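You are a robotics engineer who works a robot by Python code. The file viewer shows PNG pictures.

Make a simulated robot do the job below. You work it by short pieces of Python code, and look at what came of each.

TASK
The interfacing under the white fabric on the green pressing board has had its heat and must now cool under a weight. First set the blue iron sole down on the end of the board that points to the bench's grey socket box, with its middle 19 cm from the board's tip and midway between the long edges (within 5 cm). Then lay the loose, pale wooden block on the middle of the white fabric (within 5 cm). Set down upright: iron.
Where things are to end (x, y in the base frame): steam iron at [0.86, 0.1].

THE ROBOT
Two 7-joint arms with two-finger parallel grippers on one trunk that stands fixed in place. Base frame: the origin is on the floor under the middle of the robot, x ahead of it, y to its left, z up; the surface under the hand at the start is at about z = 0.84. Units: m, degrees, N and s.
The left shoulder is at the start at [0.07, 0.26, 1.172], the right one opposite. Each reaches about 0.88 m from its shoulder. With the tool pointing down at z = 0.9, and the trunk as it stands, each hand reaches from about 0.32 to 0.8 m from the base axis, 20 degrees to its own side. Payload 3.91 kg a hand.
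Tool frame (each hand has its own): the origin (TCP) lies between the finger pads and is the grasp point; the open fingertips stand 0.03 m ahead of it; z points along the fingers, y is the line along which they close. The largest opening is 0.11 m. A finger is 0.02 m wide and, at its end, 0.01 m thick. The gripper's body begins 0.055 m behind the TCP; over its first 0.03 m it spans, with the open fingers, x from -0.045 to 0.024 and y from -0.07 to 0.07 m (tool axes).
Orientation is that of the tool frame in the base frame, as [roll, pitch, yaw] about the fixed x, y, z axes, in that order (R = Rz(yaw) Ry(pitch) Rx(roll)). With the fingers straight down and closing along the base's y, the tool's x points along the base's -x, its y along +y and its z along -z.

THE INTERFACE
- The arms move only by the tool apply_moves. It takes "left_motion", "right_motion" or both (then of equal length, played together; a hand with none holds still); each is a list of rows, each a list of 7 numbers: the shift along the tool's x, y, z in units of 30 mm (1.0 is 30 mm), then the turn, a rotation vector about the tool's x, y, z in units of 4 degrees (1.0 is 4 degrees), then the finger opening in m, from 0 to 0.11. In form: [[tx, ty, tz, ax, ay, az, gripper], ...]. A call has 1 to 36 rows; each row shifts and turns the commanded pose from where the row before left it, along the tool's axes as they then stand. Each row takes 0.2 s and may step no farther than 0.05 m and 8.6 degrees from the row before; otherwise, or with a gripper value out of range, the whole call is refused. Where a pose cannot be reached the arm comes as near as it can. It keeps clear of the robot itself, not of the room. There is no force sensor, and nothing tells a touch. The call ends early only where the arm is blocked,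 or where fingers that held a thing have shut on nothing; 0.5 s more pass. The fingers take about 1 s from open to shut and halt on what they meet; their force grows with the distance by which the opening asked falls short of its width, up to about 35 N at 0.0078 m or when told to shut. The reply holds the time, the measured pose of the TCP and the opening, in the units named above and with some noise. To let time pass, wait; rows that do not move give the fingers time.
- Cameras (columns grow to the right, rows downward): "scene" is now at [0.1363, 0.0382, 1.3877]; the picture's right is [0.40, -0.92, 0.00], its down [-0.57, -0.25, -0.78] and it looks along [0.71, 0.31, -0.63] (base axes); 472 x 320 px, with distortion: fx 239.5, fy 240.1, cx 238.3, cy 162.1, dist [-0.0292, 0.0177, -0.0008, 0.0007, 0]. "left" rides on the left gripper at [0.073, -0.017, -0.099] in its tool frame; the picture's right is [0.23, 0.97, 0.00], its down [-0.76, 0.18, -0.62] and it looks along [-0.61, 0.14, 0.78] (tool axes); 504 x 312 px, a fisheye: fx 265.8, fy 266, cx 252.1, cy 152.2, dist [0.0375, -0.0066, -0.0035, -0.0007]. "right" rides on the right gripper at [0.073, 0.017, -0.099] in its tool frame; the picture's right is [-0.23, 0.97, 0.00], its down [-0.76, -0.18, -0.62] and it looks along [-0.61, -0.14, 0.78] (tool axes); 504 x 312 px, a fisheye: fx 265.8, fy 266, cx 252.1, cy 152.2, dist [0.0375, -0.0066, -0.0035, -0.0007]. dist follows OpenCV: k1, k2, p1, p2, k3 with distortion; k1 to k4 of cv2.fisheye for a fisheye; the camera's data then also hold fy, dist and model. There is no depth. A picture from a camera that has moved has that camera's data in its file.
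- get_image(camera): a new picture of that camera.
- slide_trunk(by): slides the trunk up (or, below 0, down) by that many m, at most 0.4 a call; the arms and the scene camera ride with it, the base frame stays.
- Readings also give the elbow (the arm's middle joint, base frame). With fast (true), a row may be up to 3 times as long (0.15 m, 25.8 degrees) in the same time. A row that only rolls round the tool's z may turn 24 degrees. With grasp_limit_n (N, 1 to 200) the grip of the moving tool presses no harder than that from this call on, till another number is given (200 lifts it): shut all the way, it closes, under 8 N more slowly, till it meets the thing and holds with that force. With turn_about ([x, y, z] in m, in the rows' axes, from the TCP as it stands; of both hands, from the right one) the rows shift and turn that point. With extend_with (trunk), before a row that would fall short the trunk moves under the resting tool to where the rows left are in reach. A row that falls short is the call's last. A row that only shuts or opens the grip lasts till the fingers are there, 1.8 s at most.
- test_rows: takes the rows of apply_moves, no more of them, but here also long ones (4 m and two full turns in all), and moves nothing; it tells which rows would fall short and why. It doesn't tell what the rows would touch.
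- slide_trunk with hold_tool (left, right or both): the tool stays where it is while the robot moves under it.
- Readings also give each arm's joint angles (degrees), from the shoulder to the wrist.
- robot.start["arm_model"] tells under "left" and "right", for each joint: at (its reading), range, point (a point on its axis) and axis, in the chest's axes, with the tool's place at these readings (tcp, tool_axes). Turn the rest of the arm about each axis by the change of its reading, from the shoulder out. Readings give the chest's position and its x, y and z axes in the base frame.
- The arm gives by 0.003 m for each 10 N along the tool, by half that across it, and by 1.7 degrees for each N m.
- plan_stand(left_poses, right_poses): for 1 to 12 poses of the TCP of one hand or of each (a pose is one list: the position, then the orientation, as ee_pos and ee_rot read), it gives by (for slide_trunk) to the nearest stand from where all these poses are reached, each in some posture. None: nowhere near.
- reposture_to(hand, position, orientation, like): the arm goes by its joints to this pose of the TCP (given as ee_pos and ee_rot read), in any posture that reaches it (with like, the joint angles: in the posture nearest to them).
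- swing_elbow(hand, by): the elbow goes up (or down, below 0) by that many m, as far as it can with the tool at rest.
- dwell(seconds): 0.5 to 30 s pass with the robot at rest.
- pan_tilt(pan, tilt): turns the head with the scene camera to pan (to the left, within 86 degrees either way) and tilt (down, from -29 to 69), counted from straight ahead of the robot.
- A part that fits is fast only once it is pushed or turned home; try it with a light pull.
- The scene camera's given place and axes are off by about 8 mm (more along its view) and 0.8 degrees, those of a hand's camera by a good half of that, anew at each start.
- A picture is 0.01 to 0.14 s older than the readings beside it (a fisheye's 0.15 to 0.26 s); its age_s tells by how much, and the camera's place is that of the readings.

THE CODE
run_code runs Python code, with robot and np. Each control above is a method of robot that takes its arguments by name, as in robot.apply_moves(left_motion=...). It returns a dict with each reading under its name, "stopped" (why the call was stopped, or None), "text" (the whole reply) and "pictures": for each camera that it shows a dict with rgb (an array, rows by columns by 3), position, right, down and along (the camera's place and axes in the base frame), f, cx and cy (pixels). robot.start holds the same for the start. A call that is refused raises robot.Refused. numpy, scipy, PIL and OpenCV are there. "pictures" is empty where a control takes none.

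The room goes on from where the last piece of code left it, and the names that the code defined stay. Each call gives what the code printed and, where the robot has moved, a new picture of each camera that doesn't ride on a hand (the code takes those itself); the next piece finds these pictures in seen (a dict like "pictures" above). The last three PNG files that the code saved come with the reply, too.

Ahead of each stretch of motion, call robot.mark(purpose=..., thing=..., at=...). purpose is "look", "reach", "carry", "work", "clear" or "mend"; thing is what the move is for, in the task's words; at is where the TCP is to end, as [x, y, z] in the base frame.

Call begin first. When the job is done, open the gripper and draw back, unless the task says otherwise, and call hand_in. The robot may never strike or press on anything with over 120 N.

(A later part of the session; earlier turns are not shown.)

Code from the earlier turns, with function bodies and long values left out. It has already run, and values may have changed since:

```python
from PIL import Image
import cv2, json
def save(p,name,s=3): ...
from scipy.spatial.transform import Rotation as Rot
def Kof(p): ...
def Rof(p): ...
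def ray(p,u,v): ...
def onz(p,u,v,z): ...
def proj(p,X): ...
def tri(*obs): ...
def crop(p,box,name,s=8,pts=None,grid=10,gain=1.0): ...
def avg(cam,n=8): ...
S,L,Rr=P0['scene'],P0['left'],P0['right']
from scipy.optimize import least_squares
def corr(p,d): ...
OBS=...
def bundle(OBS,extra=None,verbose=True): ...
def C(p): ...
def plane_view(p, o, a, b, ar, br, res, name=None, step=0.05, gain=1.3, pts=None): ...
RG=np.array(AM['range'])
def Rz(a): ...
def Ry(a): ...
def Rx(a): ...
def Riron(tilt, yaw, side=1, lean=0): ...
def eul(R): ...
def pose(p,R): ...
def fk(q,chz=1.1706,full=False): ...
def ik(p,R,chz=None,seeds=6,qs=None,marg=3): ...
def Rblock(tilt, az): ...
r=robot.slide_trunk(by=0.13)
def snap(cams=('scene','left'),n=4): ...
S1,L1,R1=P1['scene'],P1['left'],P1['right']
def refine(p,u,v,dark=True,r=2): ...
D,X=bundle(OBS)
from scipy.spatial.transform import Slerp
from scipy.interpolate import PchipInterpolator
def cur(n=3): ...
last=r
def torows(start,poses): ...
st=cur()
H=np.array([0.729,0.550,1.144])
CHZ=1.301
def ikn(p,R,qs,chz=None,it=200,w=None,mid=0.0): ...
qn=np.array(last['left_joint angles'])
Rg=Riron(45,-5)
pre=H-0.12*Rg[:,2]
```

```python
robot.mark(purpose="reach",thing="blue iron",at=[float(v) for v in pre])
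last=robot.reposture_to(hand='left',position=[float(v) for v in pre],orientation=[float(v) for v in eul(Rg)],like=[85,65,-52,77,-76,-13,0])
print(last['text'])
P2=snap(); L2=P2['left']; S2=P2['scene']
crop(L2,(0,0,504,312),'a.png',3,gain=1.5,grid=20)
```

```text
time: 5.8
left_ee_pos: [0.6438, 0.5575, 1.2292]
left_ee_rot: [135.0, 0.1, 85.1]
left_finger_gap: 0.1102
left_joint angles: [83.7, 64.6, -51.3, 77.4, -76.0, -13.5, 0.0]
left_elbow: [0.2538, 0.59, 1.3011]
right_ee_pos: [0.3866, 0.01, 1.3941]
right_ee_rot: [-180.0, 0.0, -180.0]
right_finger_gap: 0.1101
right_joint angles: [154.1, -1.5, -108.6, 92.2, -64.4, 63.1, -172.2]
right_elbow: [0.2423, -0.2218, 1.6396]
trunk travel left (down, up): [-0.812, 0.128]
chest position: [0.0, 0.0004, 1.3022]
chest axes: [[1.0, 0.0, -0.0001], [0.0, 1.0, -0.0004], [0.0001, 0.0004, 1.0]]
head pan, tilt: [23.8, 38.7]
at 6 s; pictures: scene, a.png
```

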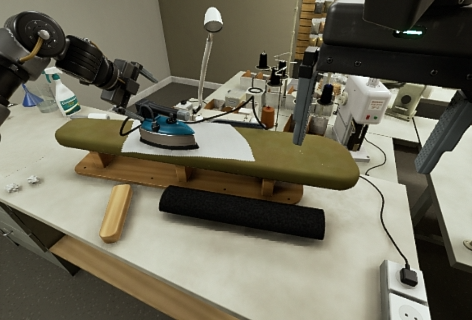

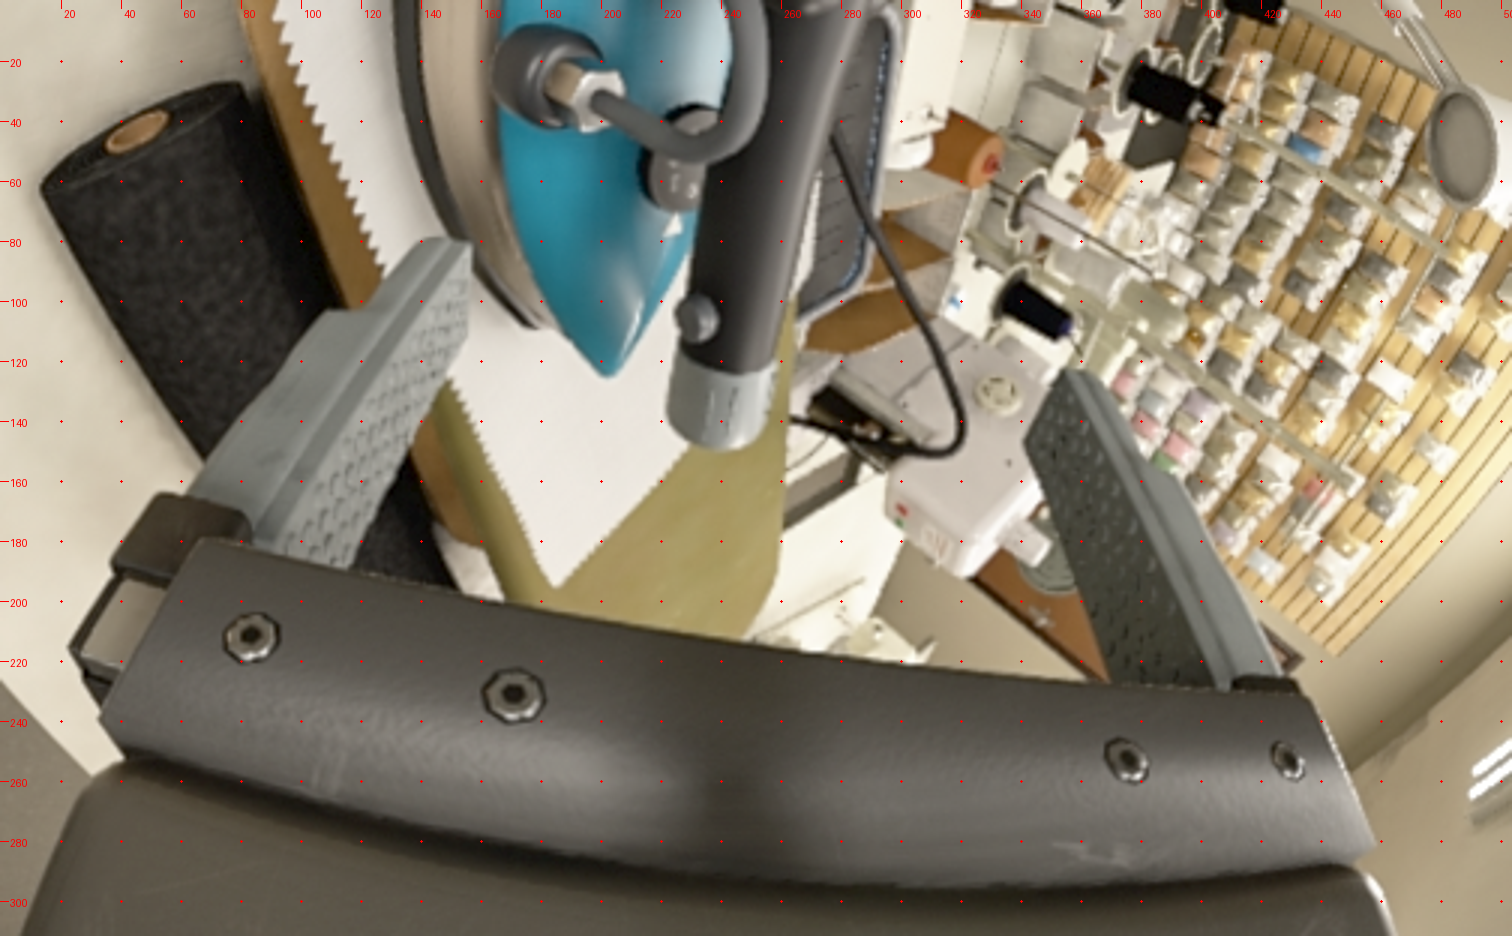

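```python
nm=['toe','bluetip','button','lamp','dialtop','capend','hosebase','hosemid','hosetop','fabNR']
print(dict(zip(nm,proj(C(L2),[X[n] for n in nm]).round(1).tolist())))
crop(C(L2),(120,0,320,205),'a.png',6,gain=1.7,pts=[X[n] for n in nm]+[H])
st=cur(1)
for tilt in (38,42,45,50):
  for yaw in (-5,5,12):
    Rg_=Riron(tilt,-5);Rp=Riron(tilt,yaw)
    g=H-0.013*Rg_[:,2]; e=np.array([0.858,0.106,1.144])-0.013*Rp[:,2]
    up=np.array([0,0,.04])
    ps=[(g-0.07*Rg_[:,2],Rg_,.05),(g,Rg_,.05),(g+up,Rg_,.05),(e+up,Rp,.05),(e-[0,0,.008],Rp,.05),(e-0.08*Rp[:,2],Rp,.05)]
    print(tilt,yaw,robot.test_rows(left_motion=torows(st,ps))['text'])
```

```text
{'toe': [171.3, 109.9], 'bluetip': [197.0, 127.6], 'button': [224.8, 106.9], 'lamp': [216.5, 78.8], 'dialtop': [224.4, 55.2], 'capend': [232.3, 145.4], 'hosebase': [189.6, 34.7], 'hosemid': [221.3, 45.1], 'hosetop': [238.5, 27.4], 'fabNR': [180.5, 198.3]}
38 -5 every row is in reach
38 5 every row is in reach
38 12 every row is in reach
42 -5 every row is in reach
42 5 every row is in reach
42 12 every row is in reach
45 -5 every row is in reach
45 5 every row is in reach
45 12 every row is in reach
50 -5 every row is in reach
50 5 every row is in reach
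50 12 every row is in reach
at 6 s; pictures: scene, a.png
```

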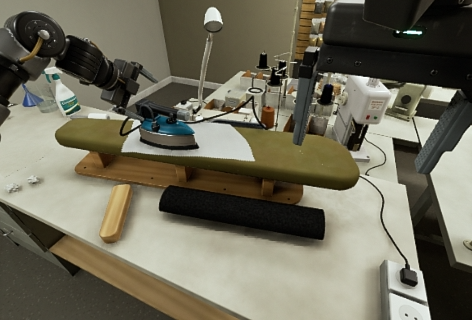

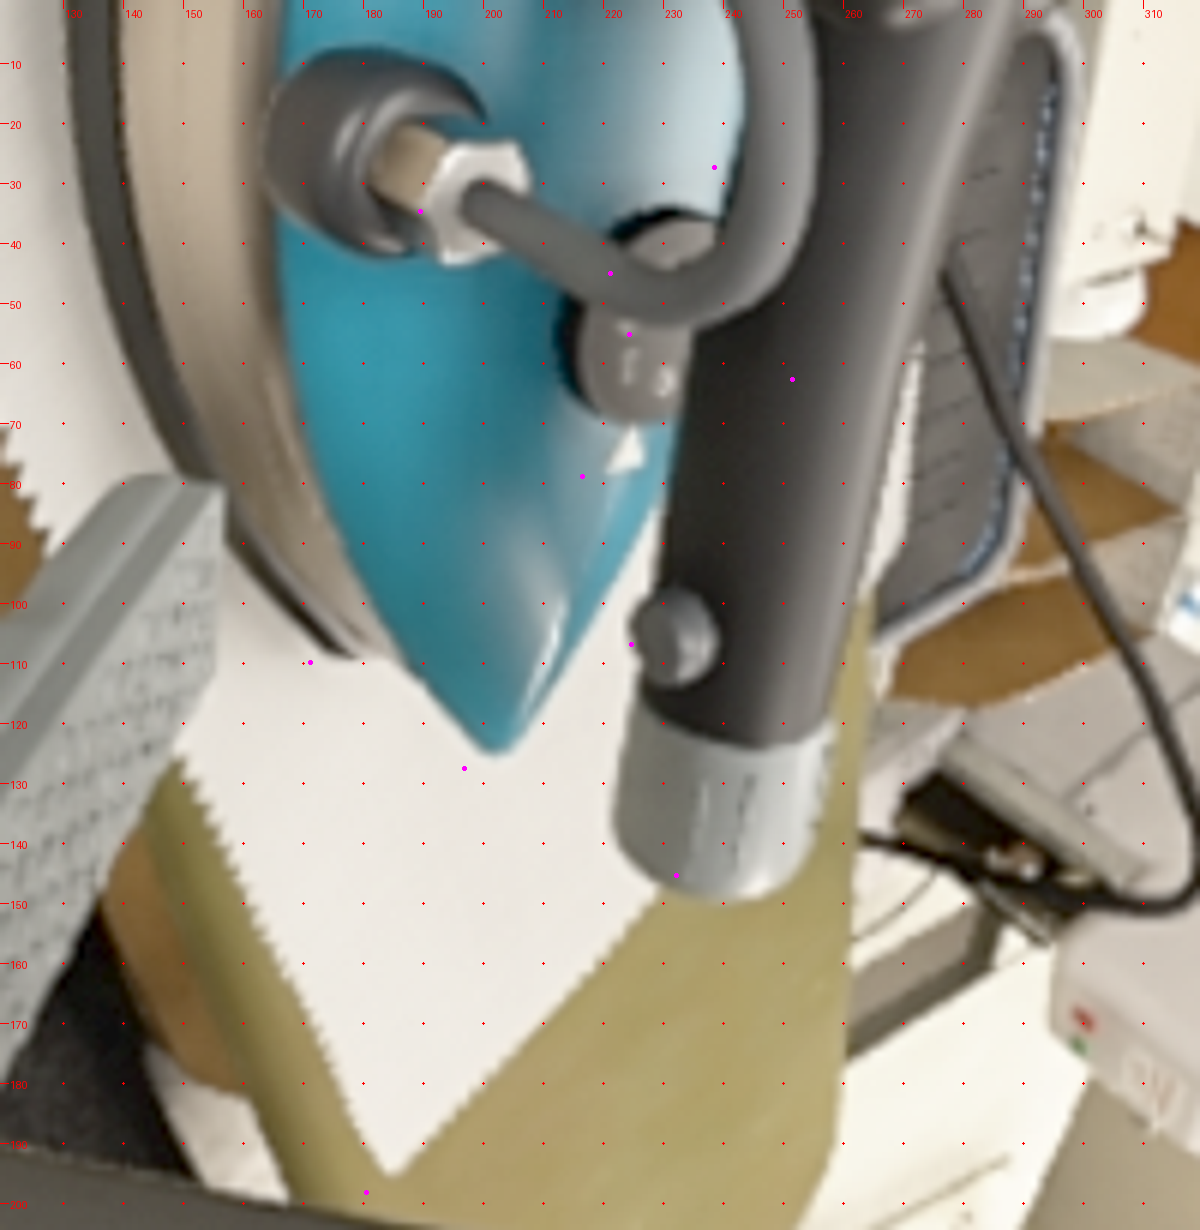

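```python
OBS['toe']+=[(L2,176.5,109)]
OBS['bluetip']+=[(L2,202,125.3)]
OBS['button']+=[(L2,230,105.8)]
OBS['lamp']+=[(L2,224.2,75.6)]
OBS['dialtop']+=[(L2,231.5,53.5)]
OBS['hosebase']+=[(L2,199.5,32.5)]
OBS['fabNR']+=[(L2,184.6,196)]
hm=OBS.pop('hosemid'); ht=OBS.pop('hosetop')
Lt=dict(L2); pL,RL=st
Lt['position']=RL.T@(L2['position']-pL)
for k in ('right','down','along'): Lt[k]=RL.T@L2[k]
print(Lt['position'])
FT=np.array([[.01,-.055,.03],[-.01,-.055,.03],[.01,.055,.03],[-.01,.055,.03]]); FU=np.array([[156.5,81],[155.5,111.5],[354,121.5],[340.7,146.3]])
print(proj(Lt,FT).round(1))
D,X=bundle(OBS)
print(proj(C(Lt),FT).round(1)); print([onz(C(Lt),*u,0.03).round(4) for u in FU])
```

```text
[ 0.0740337  -0.01732394 -0.09755128]
[[155.4  82.1]
 [154.3 113.6]
 [347.  121.4]
 [333.9 147.8]]
[[ 1.75 -3.91 13.29  0.05 -0.7  -0.36]
 [-1.4   1.1   0.64  0.31  0.18 -0.14]
 [-1.43  2.71 -1.8   0.32 -0.12  0.03]]
screw1 [0.6057 0.9471 0.8594] [[0.0, 0.3], [-0.6, 0.1], [-0.1, 0.1], [0.6, 0.1]]
screw2 [0.667  0.6394 0.8593] [[0.2, 0.3], [-0.4, -0.0], [0.2, 0.0], [-0.0, -0.0], [0.3, 0.3], [0.0, -0.2]]
screw3 [0.7253 0.3428 0.8592] [[-0.0, 0.1], [-0.1, 0.1], [0.1, 0.2], [0.1, 0.1]]
screw4 [0.7731 0.1055 0.859 ] [[-0.0, 0.1], [0.2, 0.1], [-0.2, -0.0], [0.1, 0.1], [0.1, 0.0]]
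fabNL [0.6037 0.6786 1.0219] [[-0.1, 0.0], [-0.3, -0.2], [-0.0, -0.2], [0.3, 0.2]]
heelN [0.6771 0.6559 1.0287] [[-0.0, -0.2], [-0.4, -0.1], [0.2, 0.0], [0.6, -0.1]]
toe [0.723  0.4346 1.0294] [[0.0, 0.2], [0.2, 0.0], [-0.1, 0.1], [-0.3, 0.4], [-0.1, 0.2], [-0.2, -0.1]]
bluetip [0.7229 0.4447 1.0881] [[0.4, 0.4], [0.0, 0.1], [-0.2, 0.1], [0.2, 0.2], [0.1, -0.6], [0.3, 0.1]]
speck [0.6858 0.379  0.9941] [[-0.2, 0.1], [-0.0, 0.1], [-0.0, -0.0]]
speck2 [0.6644 0.4922 1.0036] [[0.1, 0.1], [0.1, -0.0], [0.0, 0.0]]
speck4 [0.8105 0.0261 1.0219] [[-0.4, 0.2], [-0.1, -0.0], [0.1, -0.3], [-0.2, 0.1]]
hole1 [ 0.4948 -0.2398  0.8883] [[0.1, -0.0], [0.2, -0.1], [-0.1, 0.0]]
hole2 [ 0.4934 -0.2577  0.8902] [[0.2, -0.0], [0.2, -0.0], [0.1, -0.1]]
sockc [ 0.4539 -0.2061  0.8849] [[-0.3, 0.0], [-0.4, 0.1]]
paper [0.4705 1.0804 0.8559] [[-0.1, 0.1], [-0.1, 0.1]]
button [0.7036 0.5137 1.1496] [[0.0, -0.2], [-0.2, -0.3], [0.0, -1.2], [-0.2, -0.6], [0.5, 0.0]]
lamp [0.7319 0.5158 1.106 ] [[-0.1, 0.1], [0.3, -0.3], [0.3, 0.5], [-0.2, 0.1], [-0.3, 0.1]]
dialtop [0.7331 0.5417 1.1112] [[-0.1, 0.5], [-0.0, -0.1], [-0.1, -0.0], [0.2, 0.4], [-0.1, -0.0]]
capend [0.7224 0.4623 1.1491] [[-0.2, -0.1], [0.2, 0.0], [-0.1, 0.0]]
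hosebase [0.6848 0.5728 1.1242] [[0.2, -0.7], [0.8, -0.3], [0.3, -0.2], [-0.2, -0.0]]
mast [0.9619 0.33   1.142 ] [[0.0, 0.0], [-0.0, -0.0]]
fabNR [0.7366 0.232  1.0251] [[-0.3, -0.3], [-0.2, -0.1], [-0.5, 0.2], [-0.2, -0.0]]
[[158.1  78.6]
 [156.9 110.4]
 [350.4 117.8]
 [337.2 144.4]]
[array([ 0.0084, -0.0559,  0.03  ]), array([-0.0109, -0.0558,  0.03  ]), array([0.0082, 0.0583, 0.03  ]), array([-0.0109,  0.0579,  0.03  ])]
at 6 s; pictures: none, as the robot has not moved
```

```python
ps=[robot.get_image(camera='left')['pictures']['left'] for i in range(5)]
print([p['position'] for p in ps],L2['position'])
sil=[(L2,226.6,117,-1),(L2,229.3,90,-1),(L2,232.3,70,-1),(L2,234.7,57,-1),(L2,257.8,117,1),(L2,263.5,90,1),(L2,268.6,70,1),(L2,272.7,55,1)]
# planes tangent to handle: points at assumed depth
u_=np.array([np.sin(np.radians(5.4)),np.cos(np.radians(5.4)),0]); n_=np.array([u_[1],-u_[0],0]); T0=X['toe'].copy(); T0[2]=0
def snz(P): P=np.array(P)-T0; return np.array([P@u_,P@n_,P[2]]).round(4)
for n in ['bluetip','lamp','dialtop','capend','button','hosebase','heelN']: print(n,snz(X[n]))
def closest(p,u,v,zc=1.146):
    o,d=ray(C(p),u,v); a=T0+[0,0,zc]; m=np.cross(d,u_); m/=np.linalg.norm(m)
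    t=np.linalg.lstsq(np.c_[d,-u_],a-o,rcond=None)[0]
    return round(t[1],4),round((o-a)@m,4),np.array([m@n_,m[2]]).round(2)
for p,u,v,s in sil: print(closest(p,u,v))
for p,u,v in [(S,155,65.6),(S,155,76.4),(S,165,67.3),(S,165,78),(S1,160,104.8),(S1,160,114),(S1,170,107.3),(R1,498,161),(R1,502,159.8)]: print(closest(p,u,v))
for uv in [(215,40.5),(222,45),(228,48),(236,48),(243,44),(248,35),(250,25)]:
    print(uv,[ (snz(tri(*[(C(p),u,v) for p,u,v in h+[(L2,)+uv]])[0]),max(tri(*[(C(p),u,v) for p,u,v in h+[(L2,)+uv]])[1])) for h in (hm,ht)])
crop(S2,(70,40,220,160),'a.png',9,gain=1.9)
```

```text
[array([0.5692, 0.6383, 1.2858]), array([0.5692, 0.6383, 1.2858]), array([0.5692, 0.6383, 1.2858]), array([0.5692, 0.6383, 1.2858]), array([0.5692, 0.6383, 1.2858])] [0.5692 0.6383 1.2858]
bluetip [ 0.01   -0.0011  1.0881]
lamp [0.0816 0.0012 1.106 ]
dialtop [ 0.1076 -0.      1.1112]
capend [ 0.0275 -0.0032  1.1491]
button [ 0.0769 -0.0268  1.1496]
hosebase [ 0.1339 -0.0511  1.1242]
heelN [ 0.216  -0.0665  1.0287]
(np.float64(0.0518), np.float64(-0.0169), array([0.68, 0.73]))
(np.float64(0.0808), np.float64(-0.0197), array([0.69, 0.72]))
(np.float64(0.1006), np.float64(-0.0208), array([0.7 , 0.72]))
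(np.float64(0.1129), np.float64(-0.0212), array([0.7 , 0.72]))
(np.float64(0.0601), np.float64(0.0124), array([0.58, 0.81]))
(np.float64(0.0888), np.float64(0.0105), array([0.59, 0.81]))
(np.float64(0.1085), np.float64(0.0099), array([0.59, 0.81]))
(np.float64(0.1227), np.float64(0.0098), array([0.59, 0.81]))
(np.float64(0.1347), np.float64(0.0109), array([0.39, 0.92]))
(np.float64(0.1302), np.float64(-0.0202), array([0.44, 0.9 ]))
(np.float64(0.0947), np.float64(0.0116), array([0.39, 0.92]))
(np.float64(0.0901), np.float64(-0.0185), array([0.43, 0.9 ]))
(np.float64(0.1498), np.float64(0.0087), array([0.55, 0.83]))
(np.float64(0.1401), np.float64(-0.0212), array([0.59, 0.81]))
(np.float64(0.1056), np.float64(0.0096), array([0.55, 0.83]))
(np.float64(0.0915), np.float64(0.011), array([0.67, 0.74]))
(np.float64(0.1075), np.float64(0.01), array([0.67, 0.74]))
(215, 40.5) [(array([ 0.1354, -0.0521,  1.1553]), 0.0069), (array([ 0.1462, -0.0685,  1.1813]), 0.0114)]
(222, 45) [(array([ 0.1346, -0.0515,  1.1565]), 0.0044), (array([ 0.1455, -0.0679,  1.1822]), 0.0084)]
(228, 48) [(array([ 0.1342, -0.0509,  1.1574]), 0.0034), (array([ 0.1453, -0.0674,  1.1828]), 0.0065)]
(236, 48) [(array([ 0.1352, -0.049 ,  1.1576]), 0.0044), (array([ 0.146 , -0.0656,  1.1829]), 0.0058)]
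(243, 44) [(array([ 0.1375, -0.046 ,  1.1566]), 0.0069), (array([ 0.1481, -0.063 ,  1.182 ]), 0.0045)]
(248, 35) [(array([ 0.1414, -0.0418,  1.1541]), 0.008), (array([ 0.1516, -0.0595,  1.18  ]), 0.0025)]
(250, 25) [(array([ 0.1455, -0.038 ,  1.1512]), 0.008), (array([ 0.1552, -0.0562,  1.1775]), 0.0015)]
at 6 s; pictures: a.png
```

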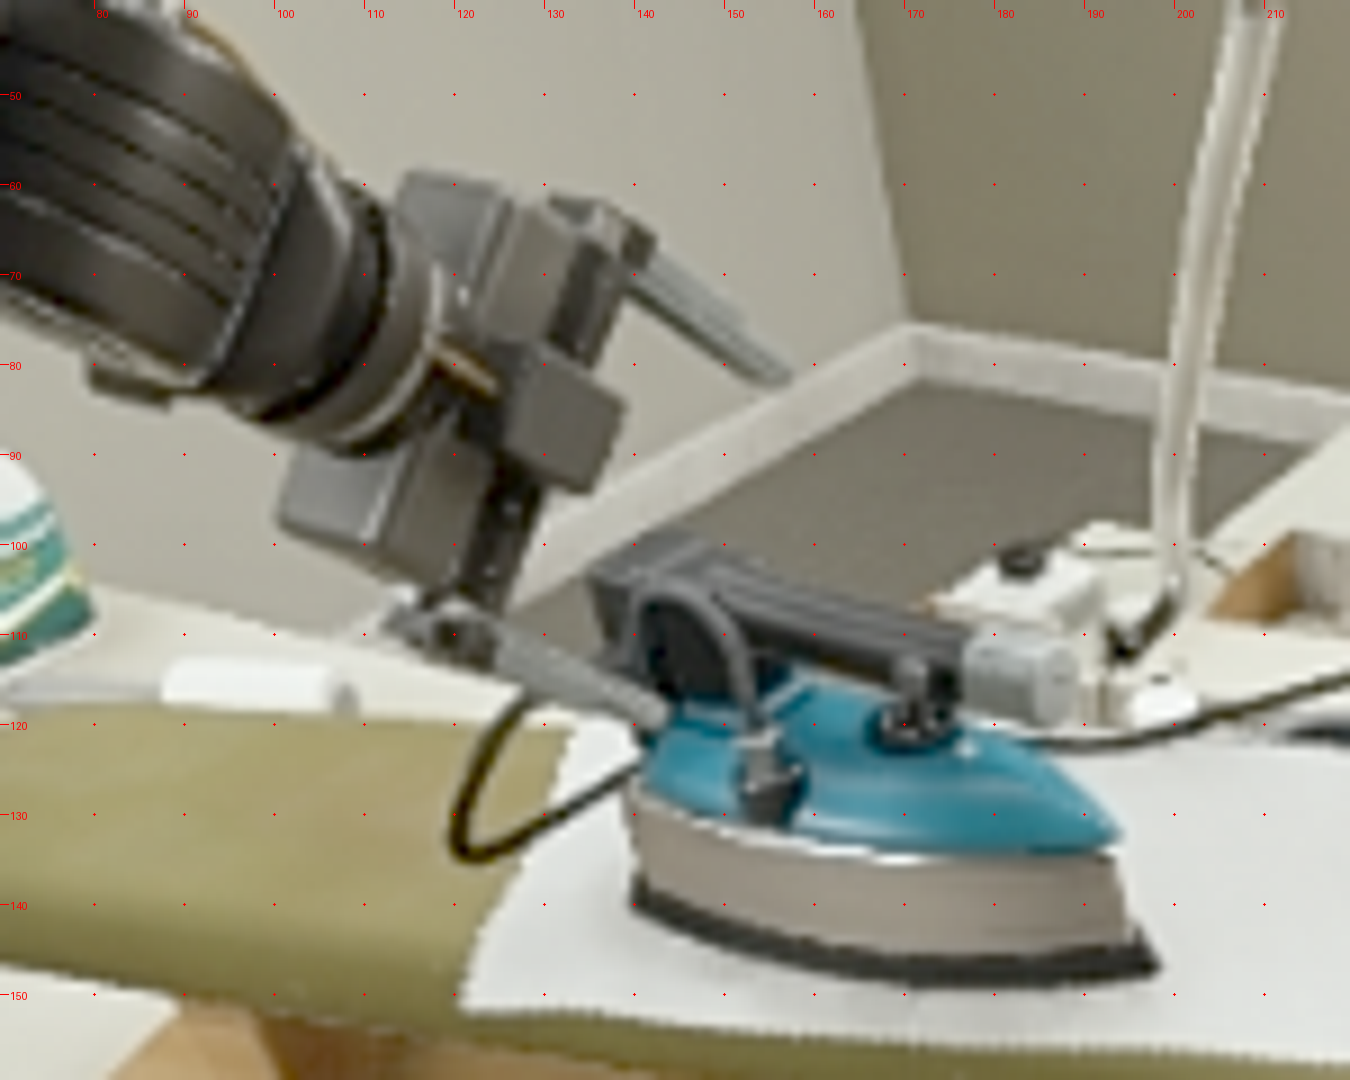

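```python
def path(start,g0,wps,v=0.035,w=6.0,nmin=3,ease=True):
    """smooth path through waypoints (p,R,g); returns row poses"""
    Ps=np.array([start[0]]+[x[0] for x in wps]); Rs=Rot.from_matrix([start[1]]+[x[1] for x in wps]); G=[g0]+[x[2] for x in wps]
    d=[max(np.linalg.norm(Ps[i+1]-Ps[i])/v,np.degrees((Rs[i].inv()*Rs[i+1]).magnitude())/w,1e-3) for i in range(len(wps))]
    T=np.r_[0,np.cumsum(d)]; n=max(nmin,int(np.ceil(T[-1]*(1.35 if ease else 1))))
    t=np.arange(1,n+1)/n
    if ease: t=0.35*t+0.65*(1-np.cos(np.pi*t))/2
    t=np.clip(t*T[-1],0,T[-1])
    Pi=PchipInterpolator(T,Ps)(t); Ri=Slerp(T,Rs)(t).as_matrix(); Gi=np.interp(t,T,G)
    return [(Pi[i],Ri[i],float(Gi[i])) for i in range(n)]
def meas(r=None):
    r=r or last
    return np.array(r['left_ee_pos']),Rot.from_euler('xyz',r['left_ee_rot'],degrees=True).as_matrix()
cmd=(pre,Rg)
def go(poses,test=True,**kw):
    global cmd,last
    rows=torows(cmd,poses)
    if test:
        t=robot.test_rows(left_motion=rows)['text']
        if 'every row is in reach' not in t: print('NOT MOVED',t); return None
    last=robot.apply_moves(left_motion=rows,**kw); cmd=(poses[-1][0],poses[-1][1])
    p,R=meas()
    print(len(rows),'rows; stopped',last['stopped'],'pos',p,'err mm',((p-cmd[0])*1000).round(1),'rot err',np.degrees(Rot.from_matrix(R@cmd[1].T).as_rotvec()).round(2),'gap',last['left_finger_gap'],'q',last['left_joint angles'],'chest',last['chest position'][2])
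    return last
H=T0+0.114*u_-0.003*n_+[0,0,1.1415]; Rg=Riron(40,-5.2); G=H-0.015*Rg[:,2]; print(H,G)
robot.mark(purpose="reach",thing="blue iron",at=[float(v) for v in G])
ps=path(cmd,0.11,[(H-0.05*Rg[:,2],Rg,0.048)],v=0.018)
ps=[(p,R,0.048) for p,R,g in ps]
go(ps)
P3=snap(); L3=P3['left']
crop(C(L3),(0,0,504,312),'a.png',3,gain=1.7,grid=20,pts=[X[n] for n in nm if n in X]+[H])
crop(P3['scene'],(100,60,220,160),'b.png',9,gain=1.9)
```

```text
[0.73075706 0.54840795 1.1415    ] [0.72115493 0.54928182 1.15299067]
6 rows; stopped None pos [0.7    0.5532 1.1789] err mm [ 1.3  1.9 -0.9] rot err [0.21 0.08 0.  ] gap 0.0481 q [85.2, 54.5, -56.6, 58.3, -72.8, -14.5, -10.3] chest 1.3022
at 7 s; pictures: scene, a.png, b.png
```

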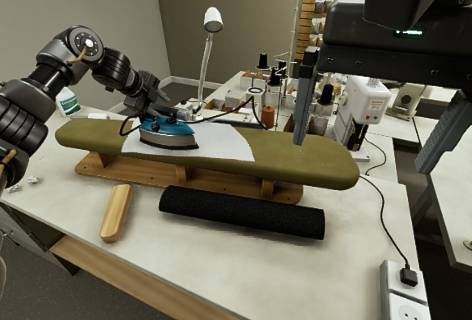

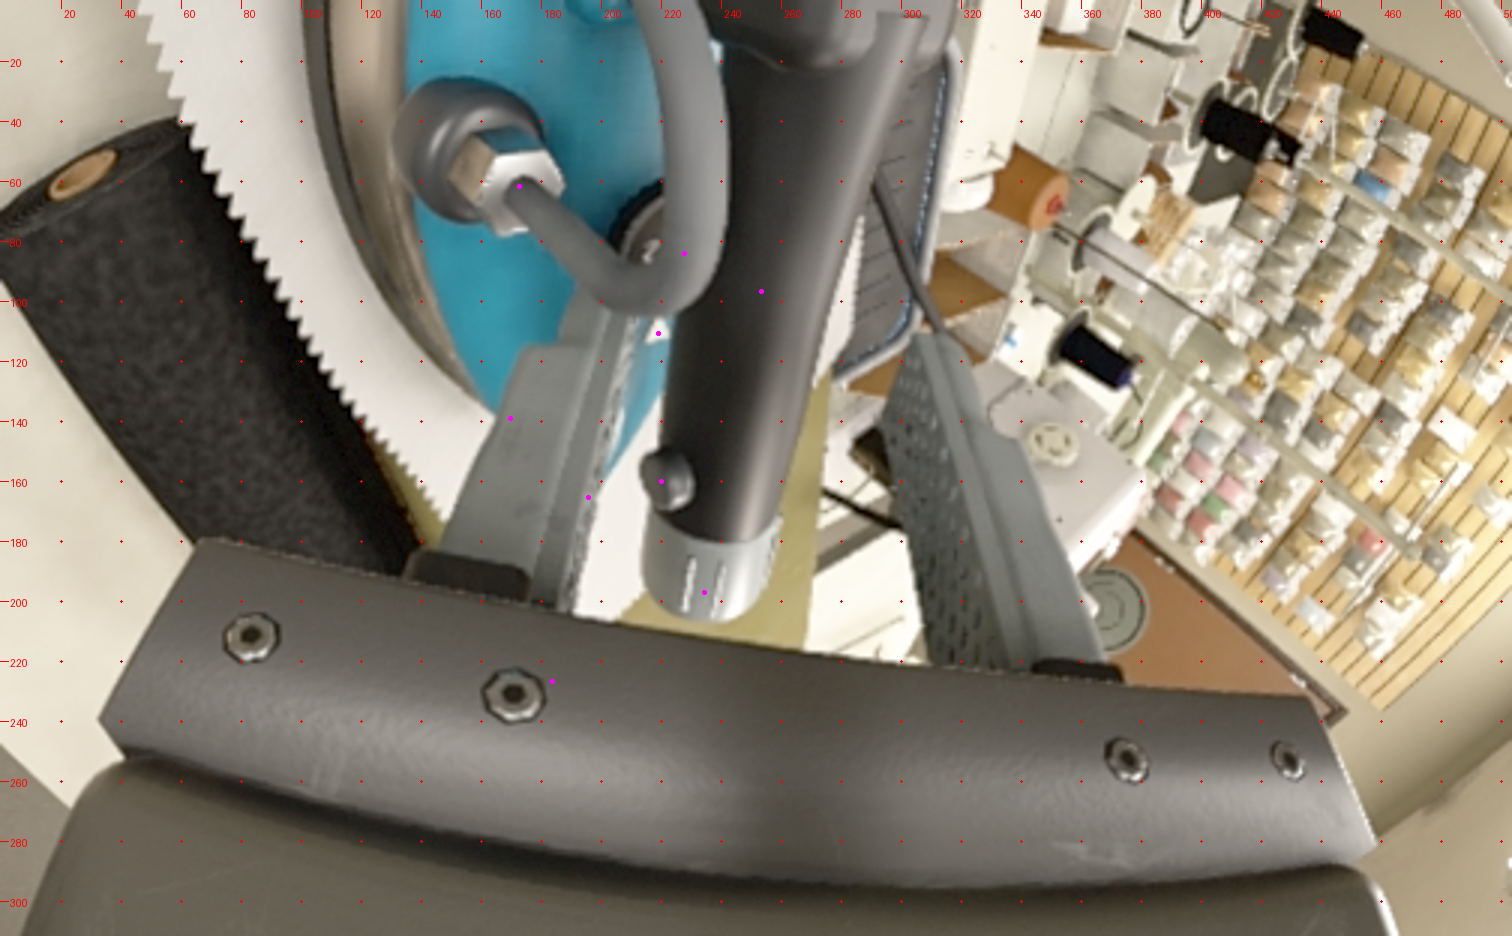

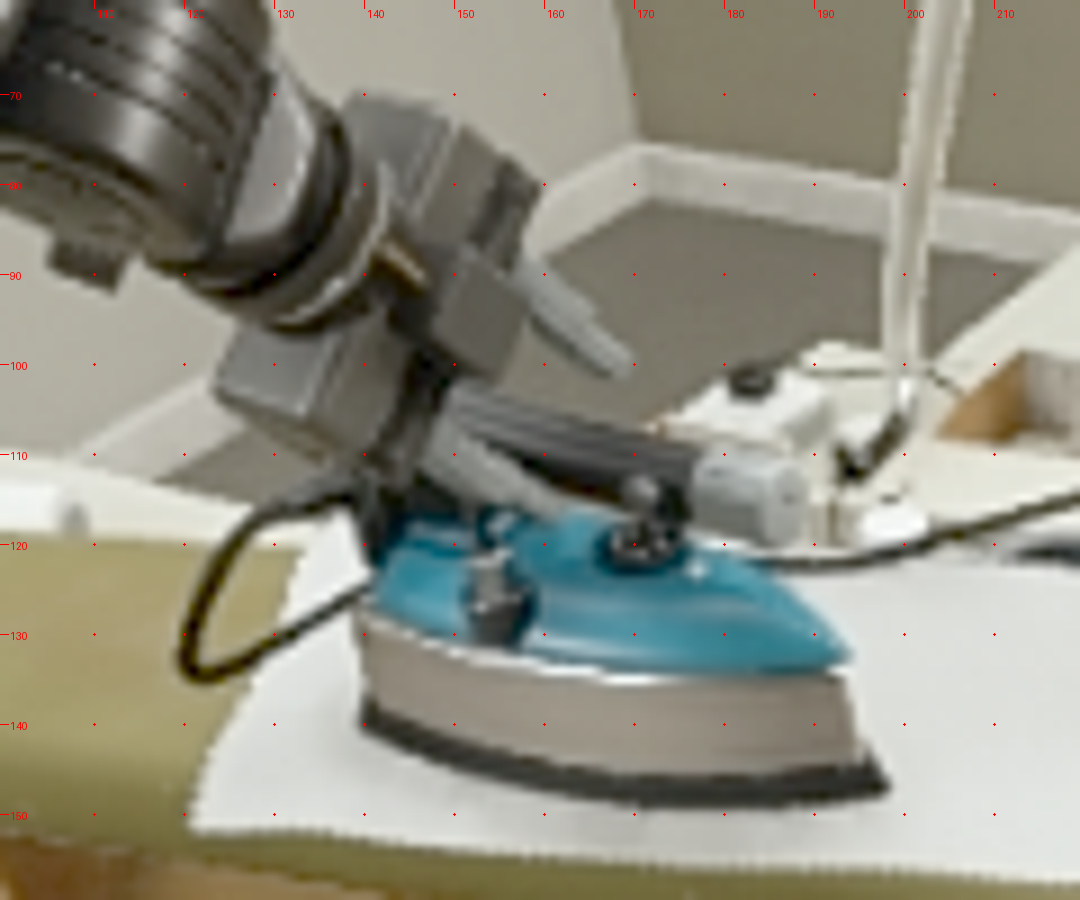

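```python
pM,RM=meas()
def intool(P): return RM.T@(np.array(P)-pM)
def ontool(p,u,v,z):
    o,d=ray(C(p),u,v); o=intool(o); d=RM.T@d; return (o+d*(z-o[2])/d[2]).round(4)
print('H',intool(H).round(4),'button',intool(X['button']).round(4),'hose',intool(X['hosebase']).round(4),'cam',intool(L3['position']))
for uv in [(222.5,120),(219.5,140),(270.5,120),(265.5,145),(284,72)]: print(uv,ontool(L3,*uv,0.048))
print('tips',ontool(L3,305,111,0.03),ontool(L3,293.5,138,0.03),ontool(L3,211,124,0.03))
```

```text
H [-0.0021 -0.0002  0.0486] button [-0.0391 -0.0132  0.0269] hose [ 0.0179 -0.0481  0.0311] cam [ 0.07235996 -0.01704219 -0.09943038]
(222.5, 120) [-0.023  -0.0161  0.048 ]
(219.5, 140) [-0.0395 -0.0155  0.048 ]
(270.5, 120) [-0.016   0.0145  0.048 ]
(265.5, 145) [-0.0365  0.0166  0.048 ]
(284, 72) [0.0183 0.0135 0.048 ]
tips [0.0051 0.0281 0.03  ] [-0.0144  0.0275  0.03  ] [-0.0157 -0.0224  0.03  ]
at 7 s; pictures: none, as the robot has not moved
```

```python
G=cmd[0]+Rg@np.array([0.002,0,0.035])
ps=path(cmd,0.048,[(G,Rg,0.048)],v=0.012)
G=G+Rg@np.array([0,-0.0015,0])
ps+=[(G,Rg,0.036),(G,Rg,0.0)]
go(ps)
P4=snap(); L4=P4['left']
crop(C(L4),(0,0,504,312),'a.png',3,gain=1.7,grid=20,pts=[X[n] for n in nm if n in X]+[H])
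crop(P4['scene'],(100,60,220,160),'b.png',9,gain=1.9)
```

```text
6 rows; stopped None pos [0.721  0.5517 1.1529] err mm [0.8 0.3 0.9] rot err [ 0.  -0.   0.3] gap 0.0312 q [83.9, 51.2, -58.0, 51.5, -68.3, -13.4, -14.6] chest 1.3022
at 9 s; pictures: scene, a.png, b.png
```

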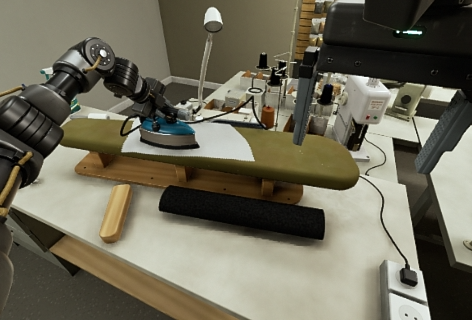

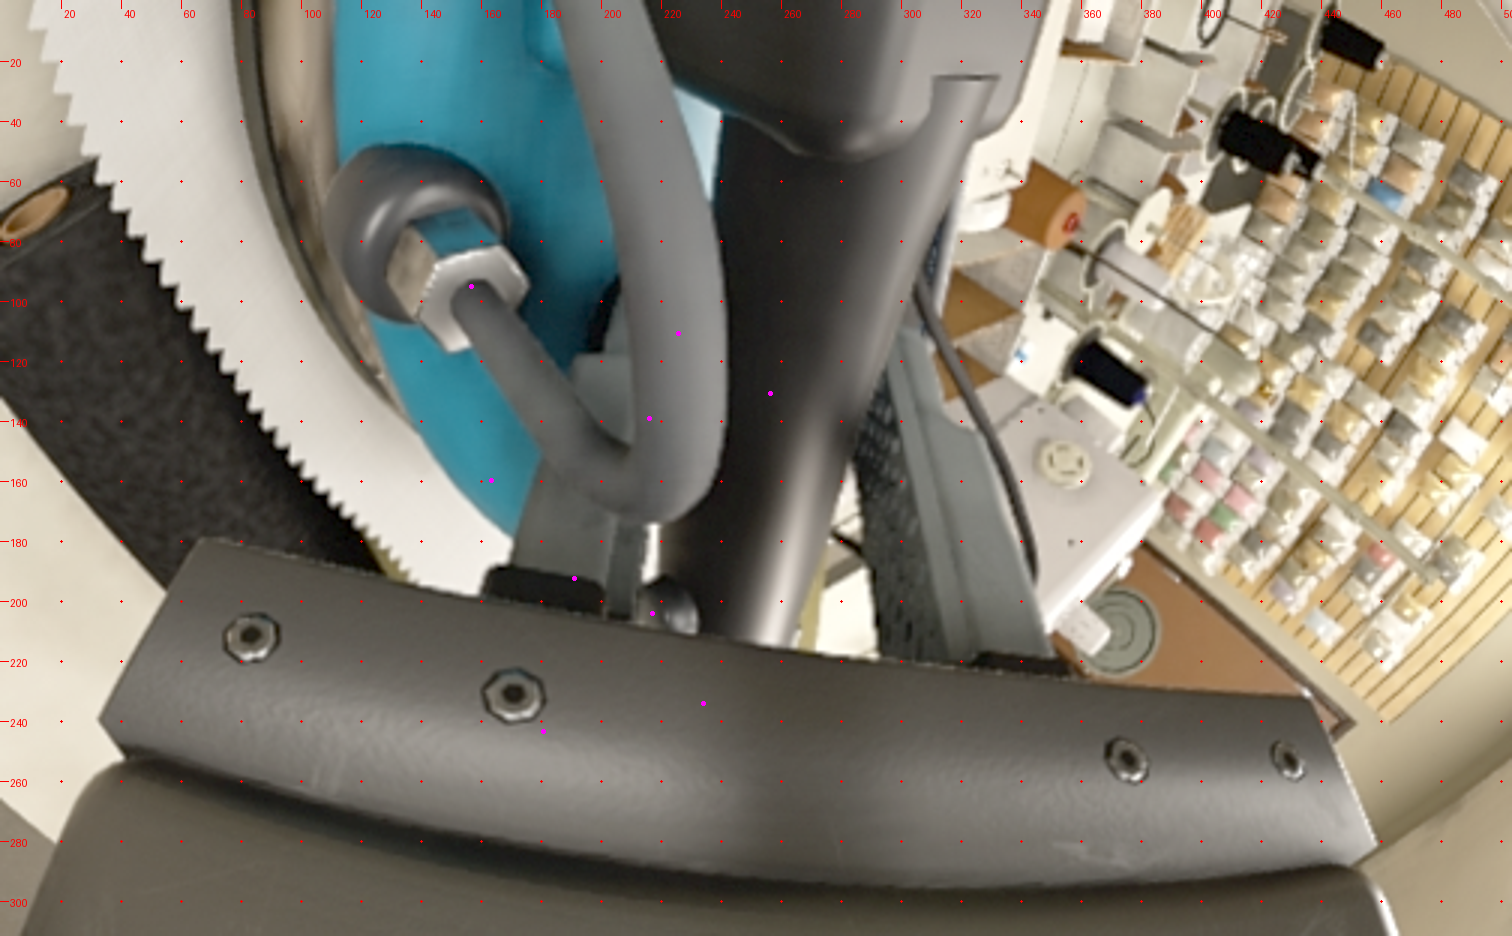

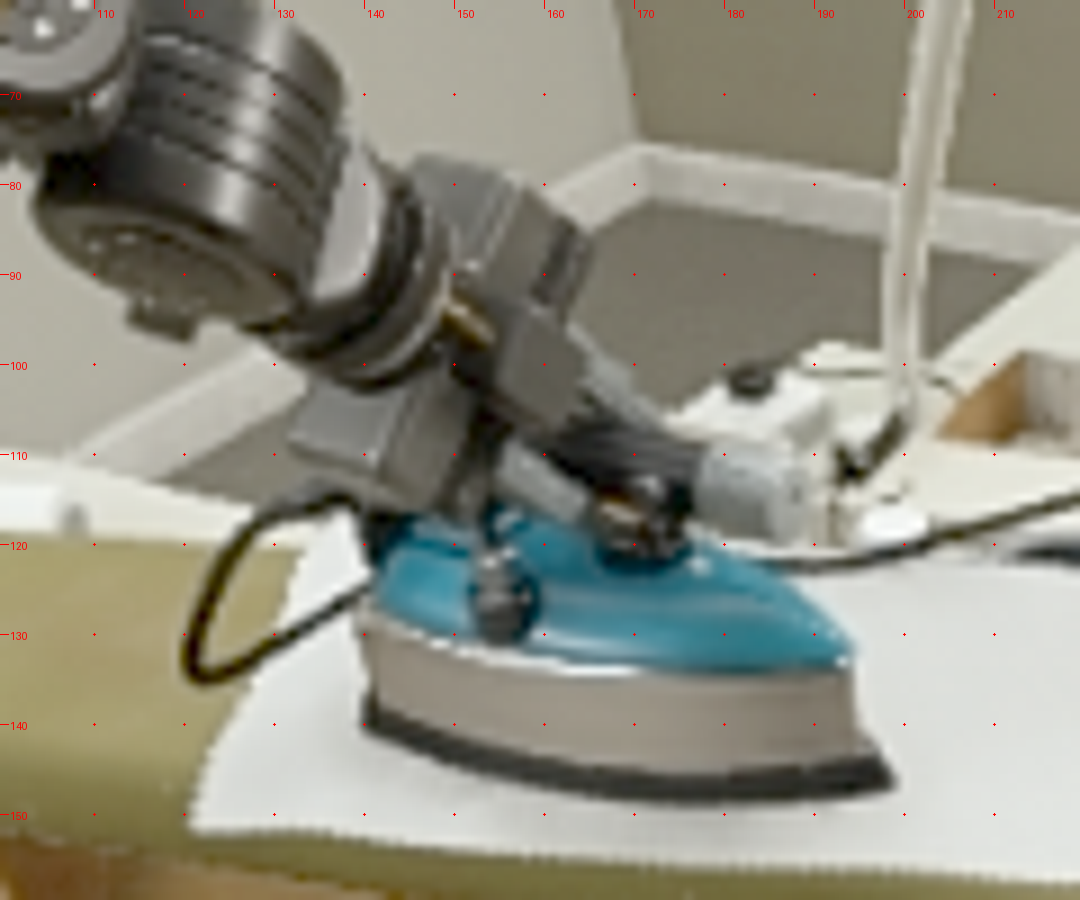

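```python
ims=[]
for P in (P2,P3,P4,snap(('scene',))):
    crop(P['scene'],(150,100,195,135),'t.png',14,gain=1.9,grid=5); ims.append(np.array(Image.open('t.png')))
import os; os.remove('t.png')
Image.fromarray(np.vstack([np.hstack(ims[:2]),np.hstack(ims[2:])])).save('a.png')
pM,RM=meas()
print(proj(C(P4['scene']),[pM+RM@np.array(v) for v in [(-.01,-.0156,.03),(-.01,-.0256,.03),(.01,-.0256,.03),(-.01,-.0156,0.0),(-.01,.0156,.03)]]))
```

```text
[[169.32796673 117.80036781]
 [168.16053602 120.45777626]
 [163.65754638 119.1151775 ]
 [164.2090798  114.04250056]
 [172.95048721 109.56416529]]
at 9 s; pictures: a.png
```

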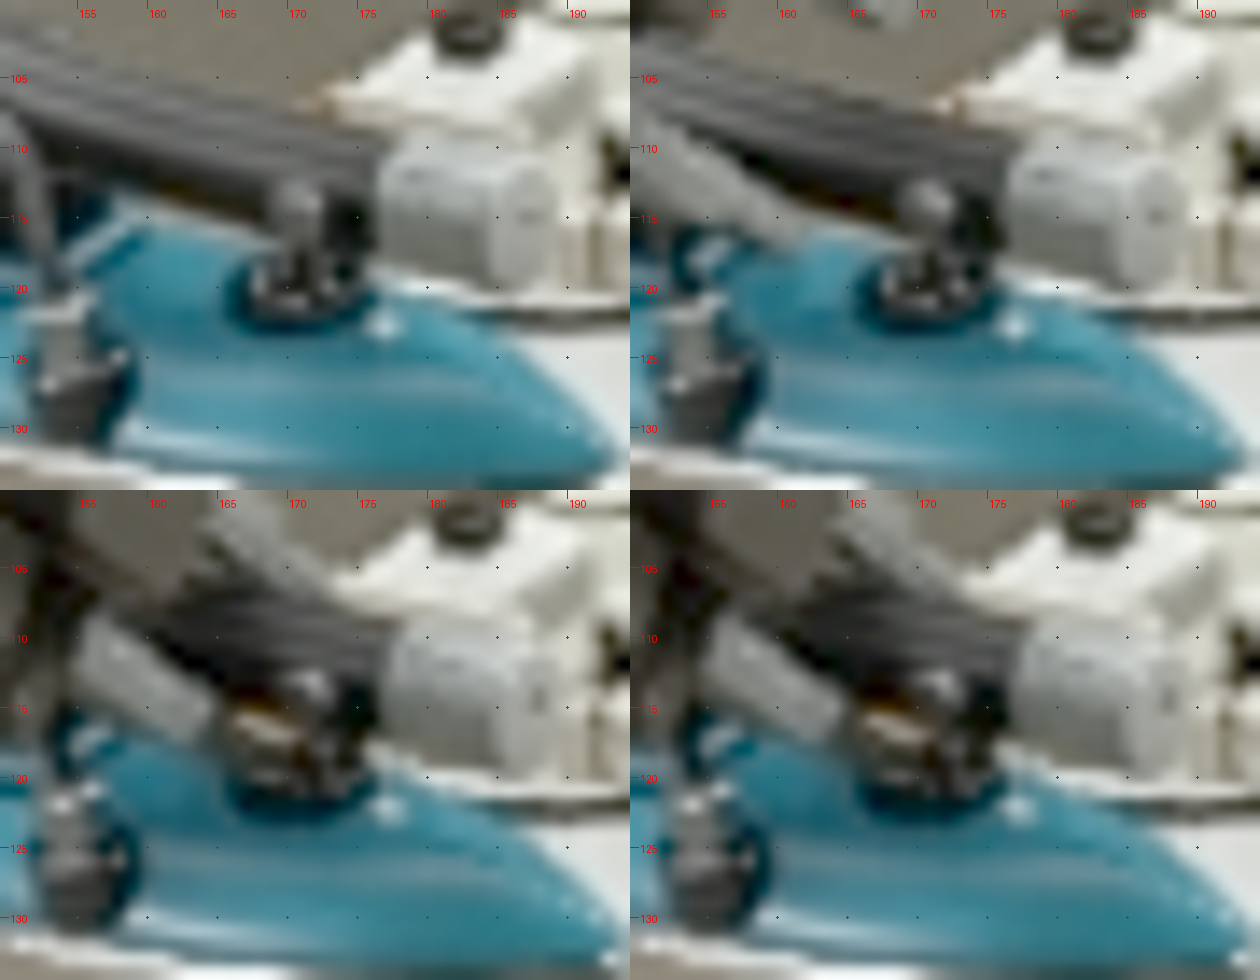

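```python
robot.mark(purpose="carry",thing="blue iron",at=[0.847,0.105,1.152])
go(path(cmd,0,[(G+[0,0,0.045],Rg,0.0)],v=0.012))
P5=snap(); L5=P5['left']
Image.fromarray(np.vstack([L4['rgb'],L5['rgb']])).resize((1008,1248),Image.BICUBIC).save('a.png')
crop(P5['scene'],(100,60,280,170),'b.png',8,gain=1.6)
```

```text
6 rows; stopped None pos [0.722  0.5531 1.1928] err mm [ 1.8  1.7 -4.2] rot err [-0.08  0.21 -0.  ] gap 0.0306 q [89.9, 49.9, -58.4, 48.2, -73.1, -14.0, -15.2] chest 1.3017
at 11 s; pictures: scene, a.png, b.png
```

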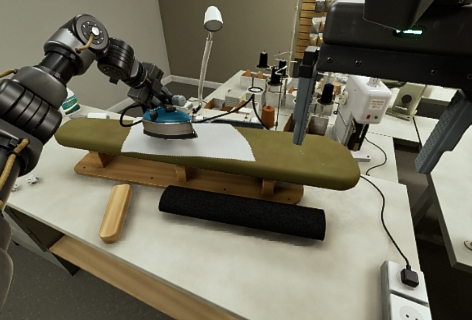

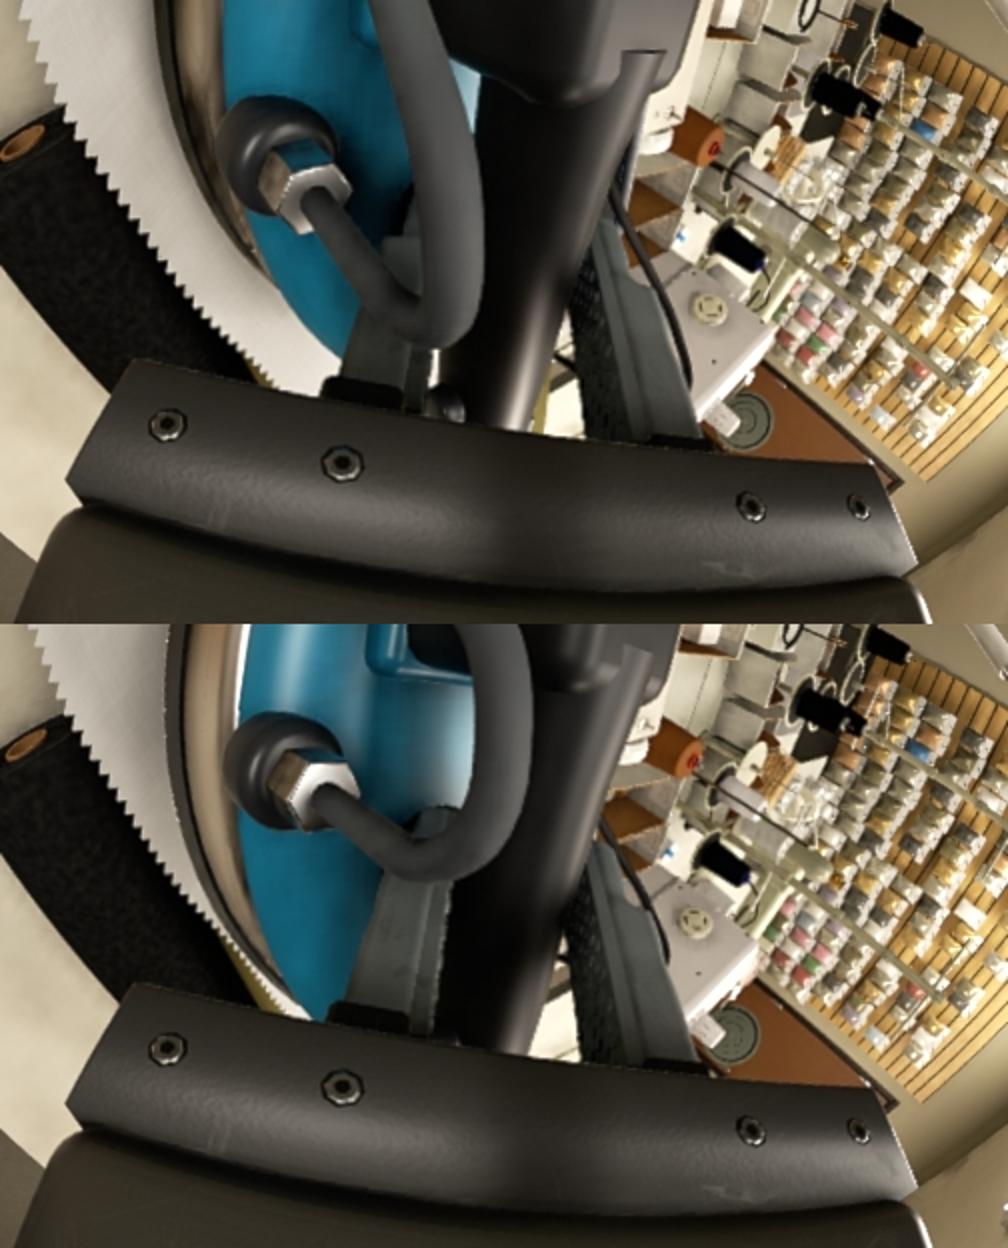

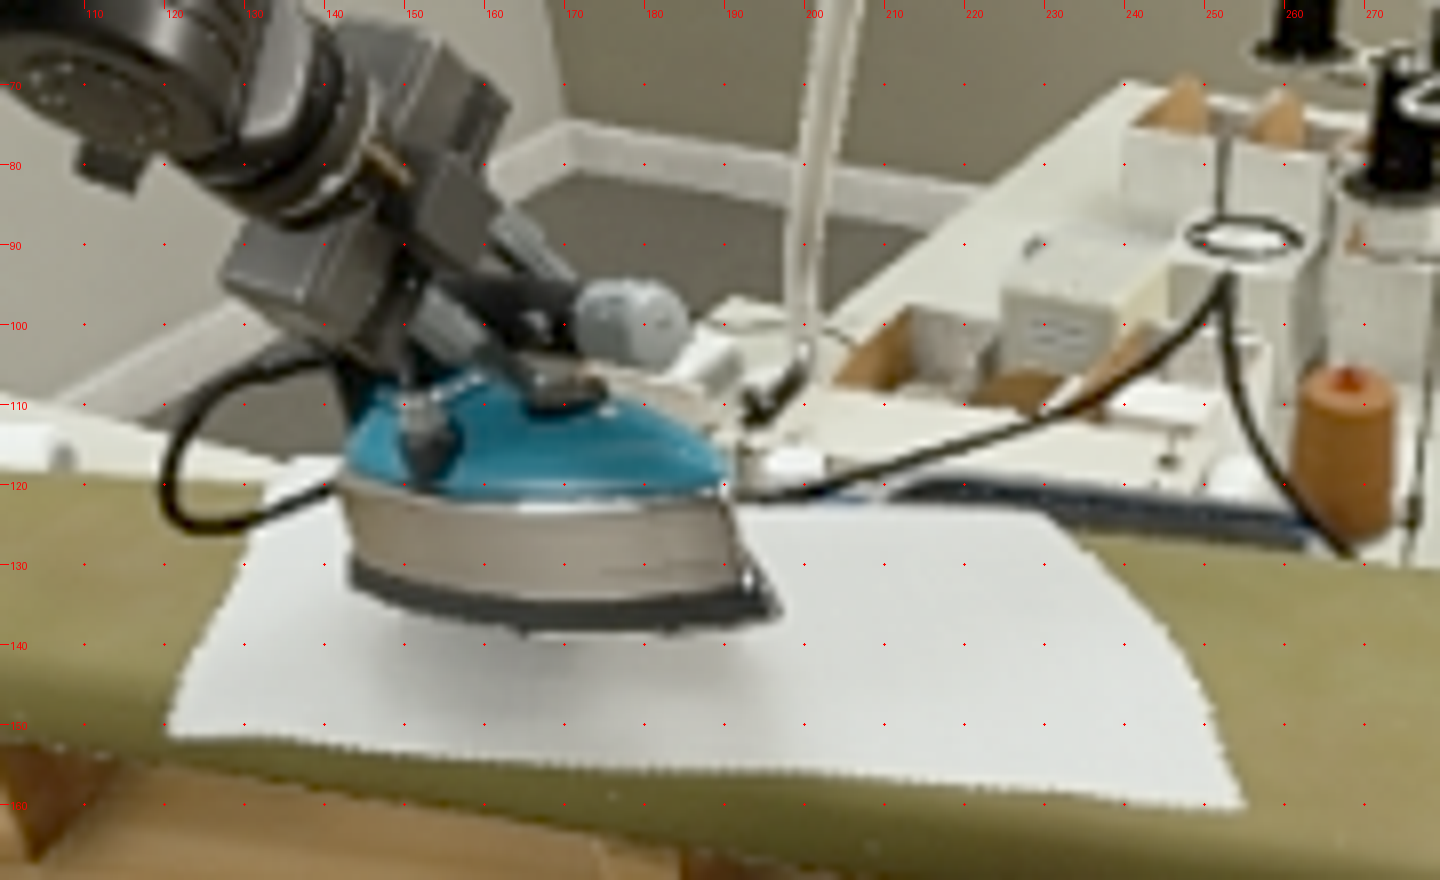

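```python
M={n:X[n].copy() for n in ['toe','bluetip','heelN','capend','hosebase','dialtop','button']}
def fit_iron(obs,held=True):
    pM,RM=meas()
    def T(x,P): return Rot.from_rotvec(x[3:]).apply(np.array(P)-H)+x[:3]
    def f(x):
        r=[]
        for n,p,u,v,s in obs: r+=list((proj(C(p),T(x,M[n]))[0]-[u,v])/s)
        if held:
            a=RM.T@(T(x,H)-pM); b=RM.T@(Rot.from_rotvec(x[3:]).apply(u_))
            r+=[a[1]/0.002,b[1]/0.04,(a[0]+0.003)/0.006]
        return r
    o=least_squares(f,np.r_[pM+0.015*RM[:,2],0,0,0]); x=o.x
    print('res',np.round(o.fun,1)); print('handle',x[:3].round(4),'in tool',(RM.T@(x[:3]-pM)).round(4),'rot xyz',Rot.from_rotvec(x[3:]).as_euler('xyz',degrees=True).round(1),'rot in tool',np.degrees(Rot.from_matrix(RM.T@Rot.from_rotvec(x[3:]).as_matrix()@Rg).as_rotvec()).round(1))
    for k,P in SOLE.items(): print(k,T(x,P).round(4))
    return x
SOLE={'toe':X['toe'],'heelN':X['heelN'],'heelF':X['heelN']+0.128*n_,'mid':T0+0.108*u_+[0,0,1.029]}
S5=P5['scene']
x5=fit_iron([('toe',S5,197.5,136.3,.7),('bluetip',S5,190.3,119.2,.7),('heelN',S5,143,132.8,.7),('capend',S5,182.8,100,.7),('hosebase',S5,151.8,109.3,1),('dialtop',S5,170.3,107.8,1),('hosebase',L5,161,86.5,3)])
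crop(L5,(60,0,380,240),'a.png',4,gain=2.0,grid=20)
```

```text
res [-0.1  0.4  1.1  0.1 -0.   0.3 -0.7 -0.2 -0.3 -0.4 -0.2  0.4 -0.4 -0.2
  1.1  0.5 -0.3]
handle [0.7342 0.5473 1.181 ] in tool [-0.0047  0.0022  0.0173] rot xyz [-9.3  1.7 -9.3] rot in tool [  1.5 -12.9   1.1]
toe [0.7028 0.4203 1.0889]
heelN [0.6917 0.6433 1.054 ]
heelF [0.8155 0.611  1.052 ]
mid [0.7294 0.5234 1.0709]
at 11 s; pictures: a.png
```

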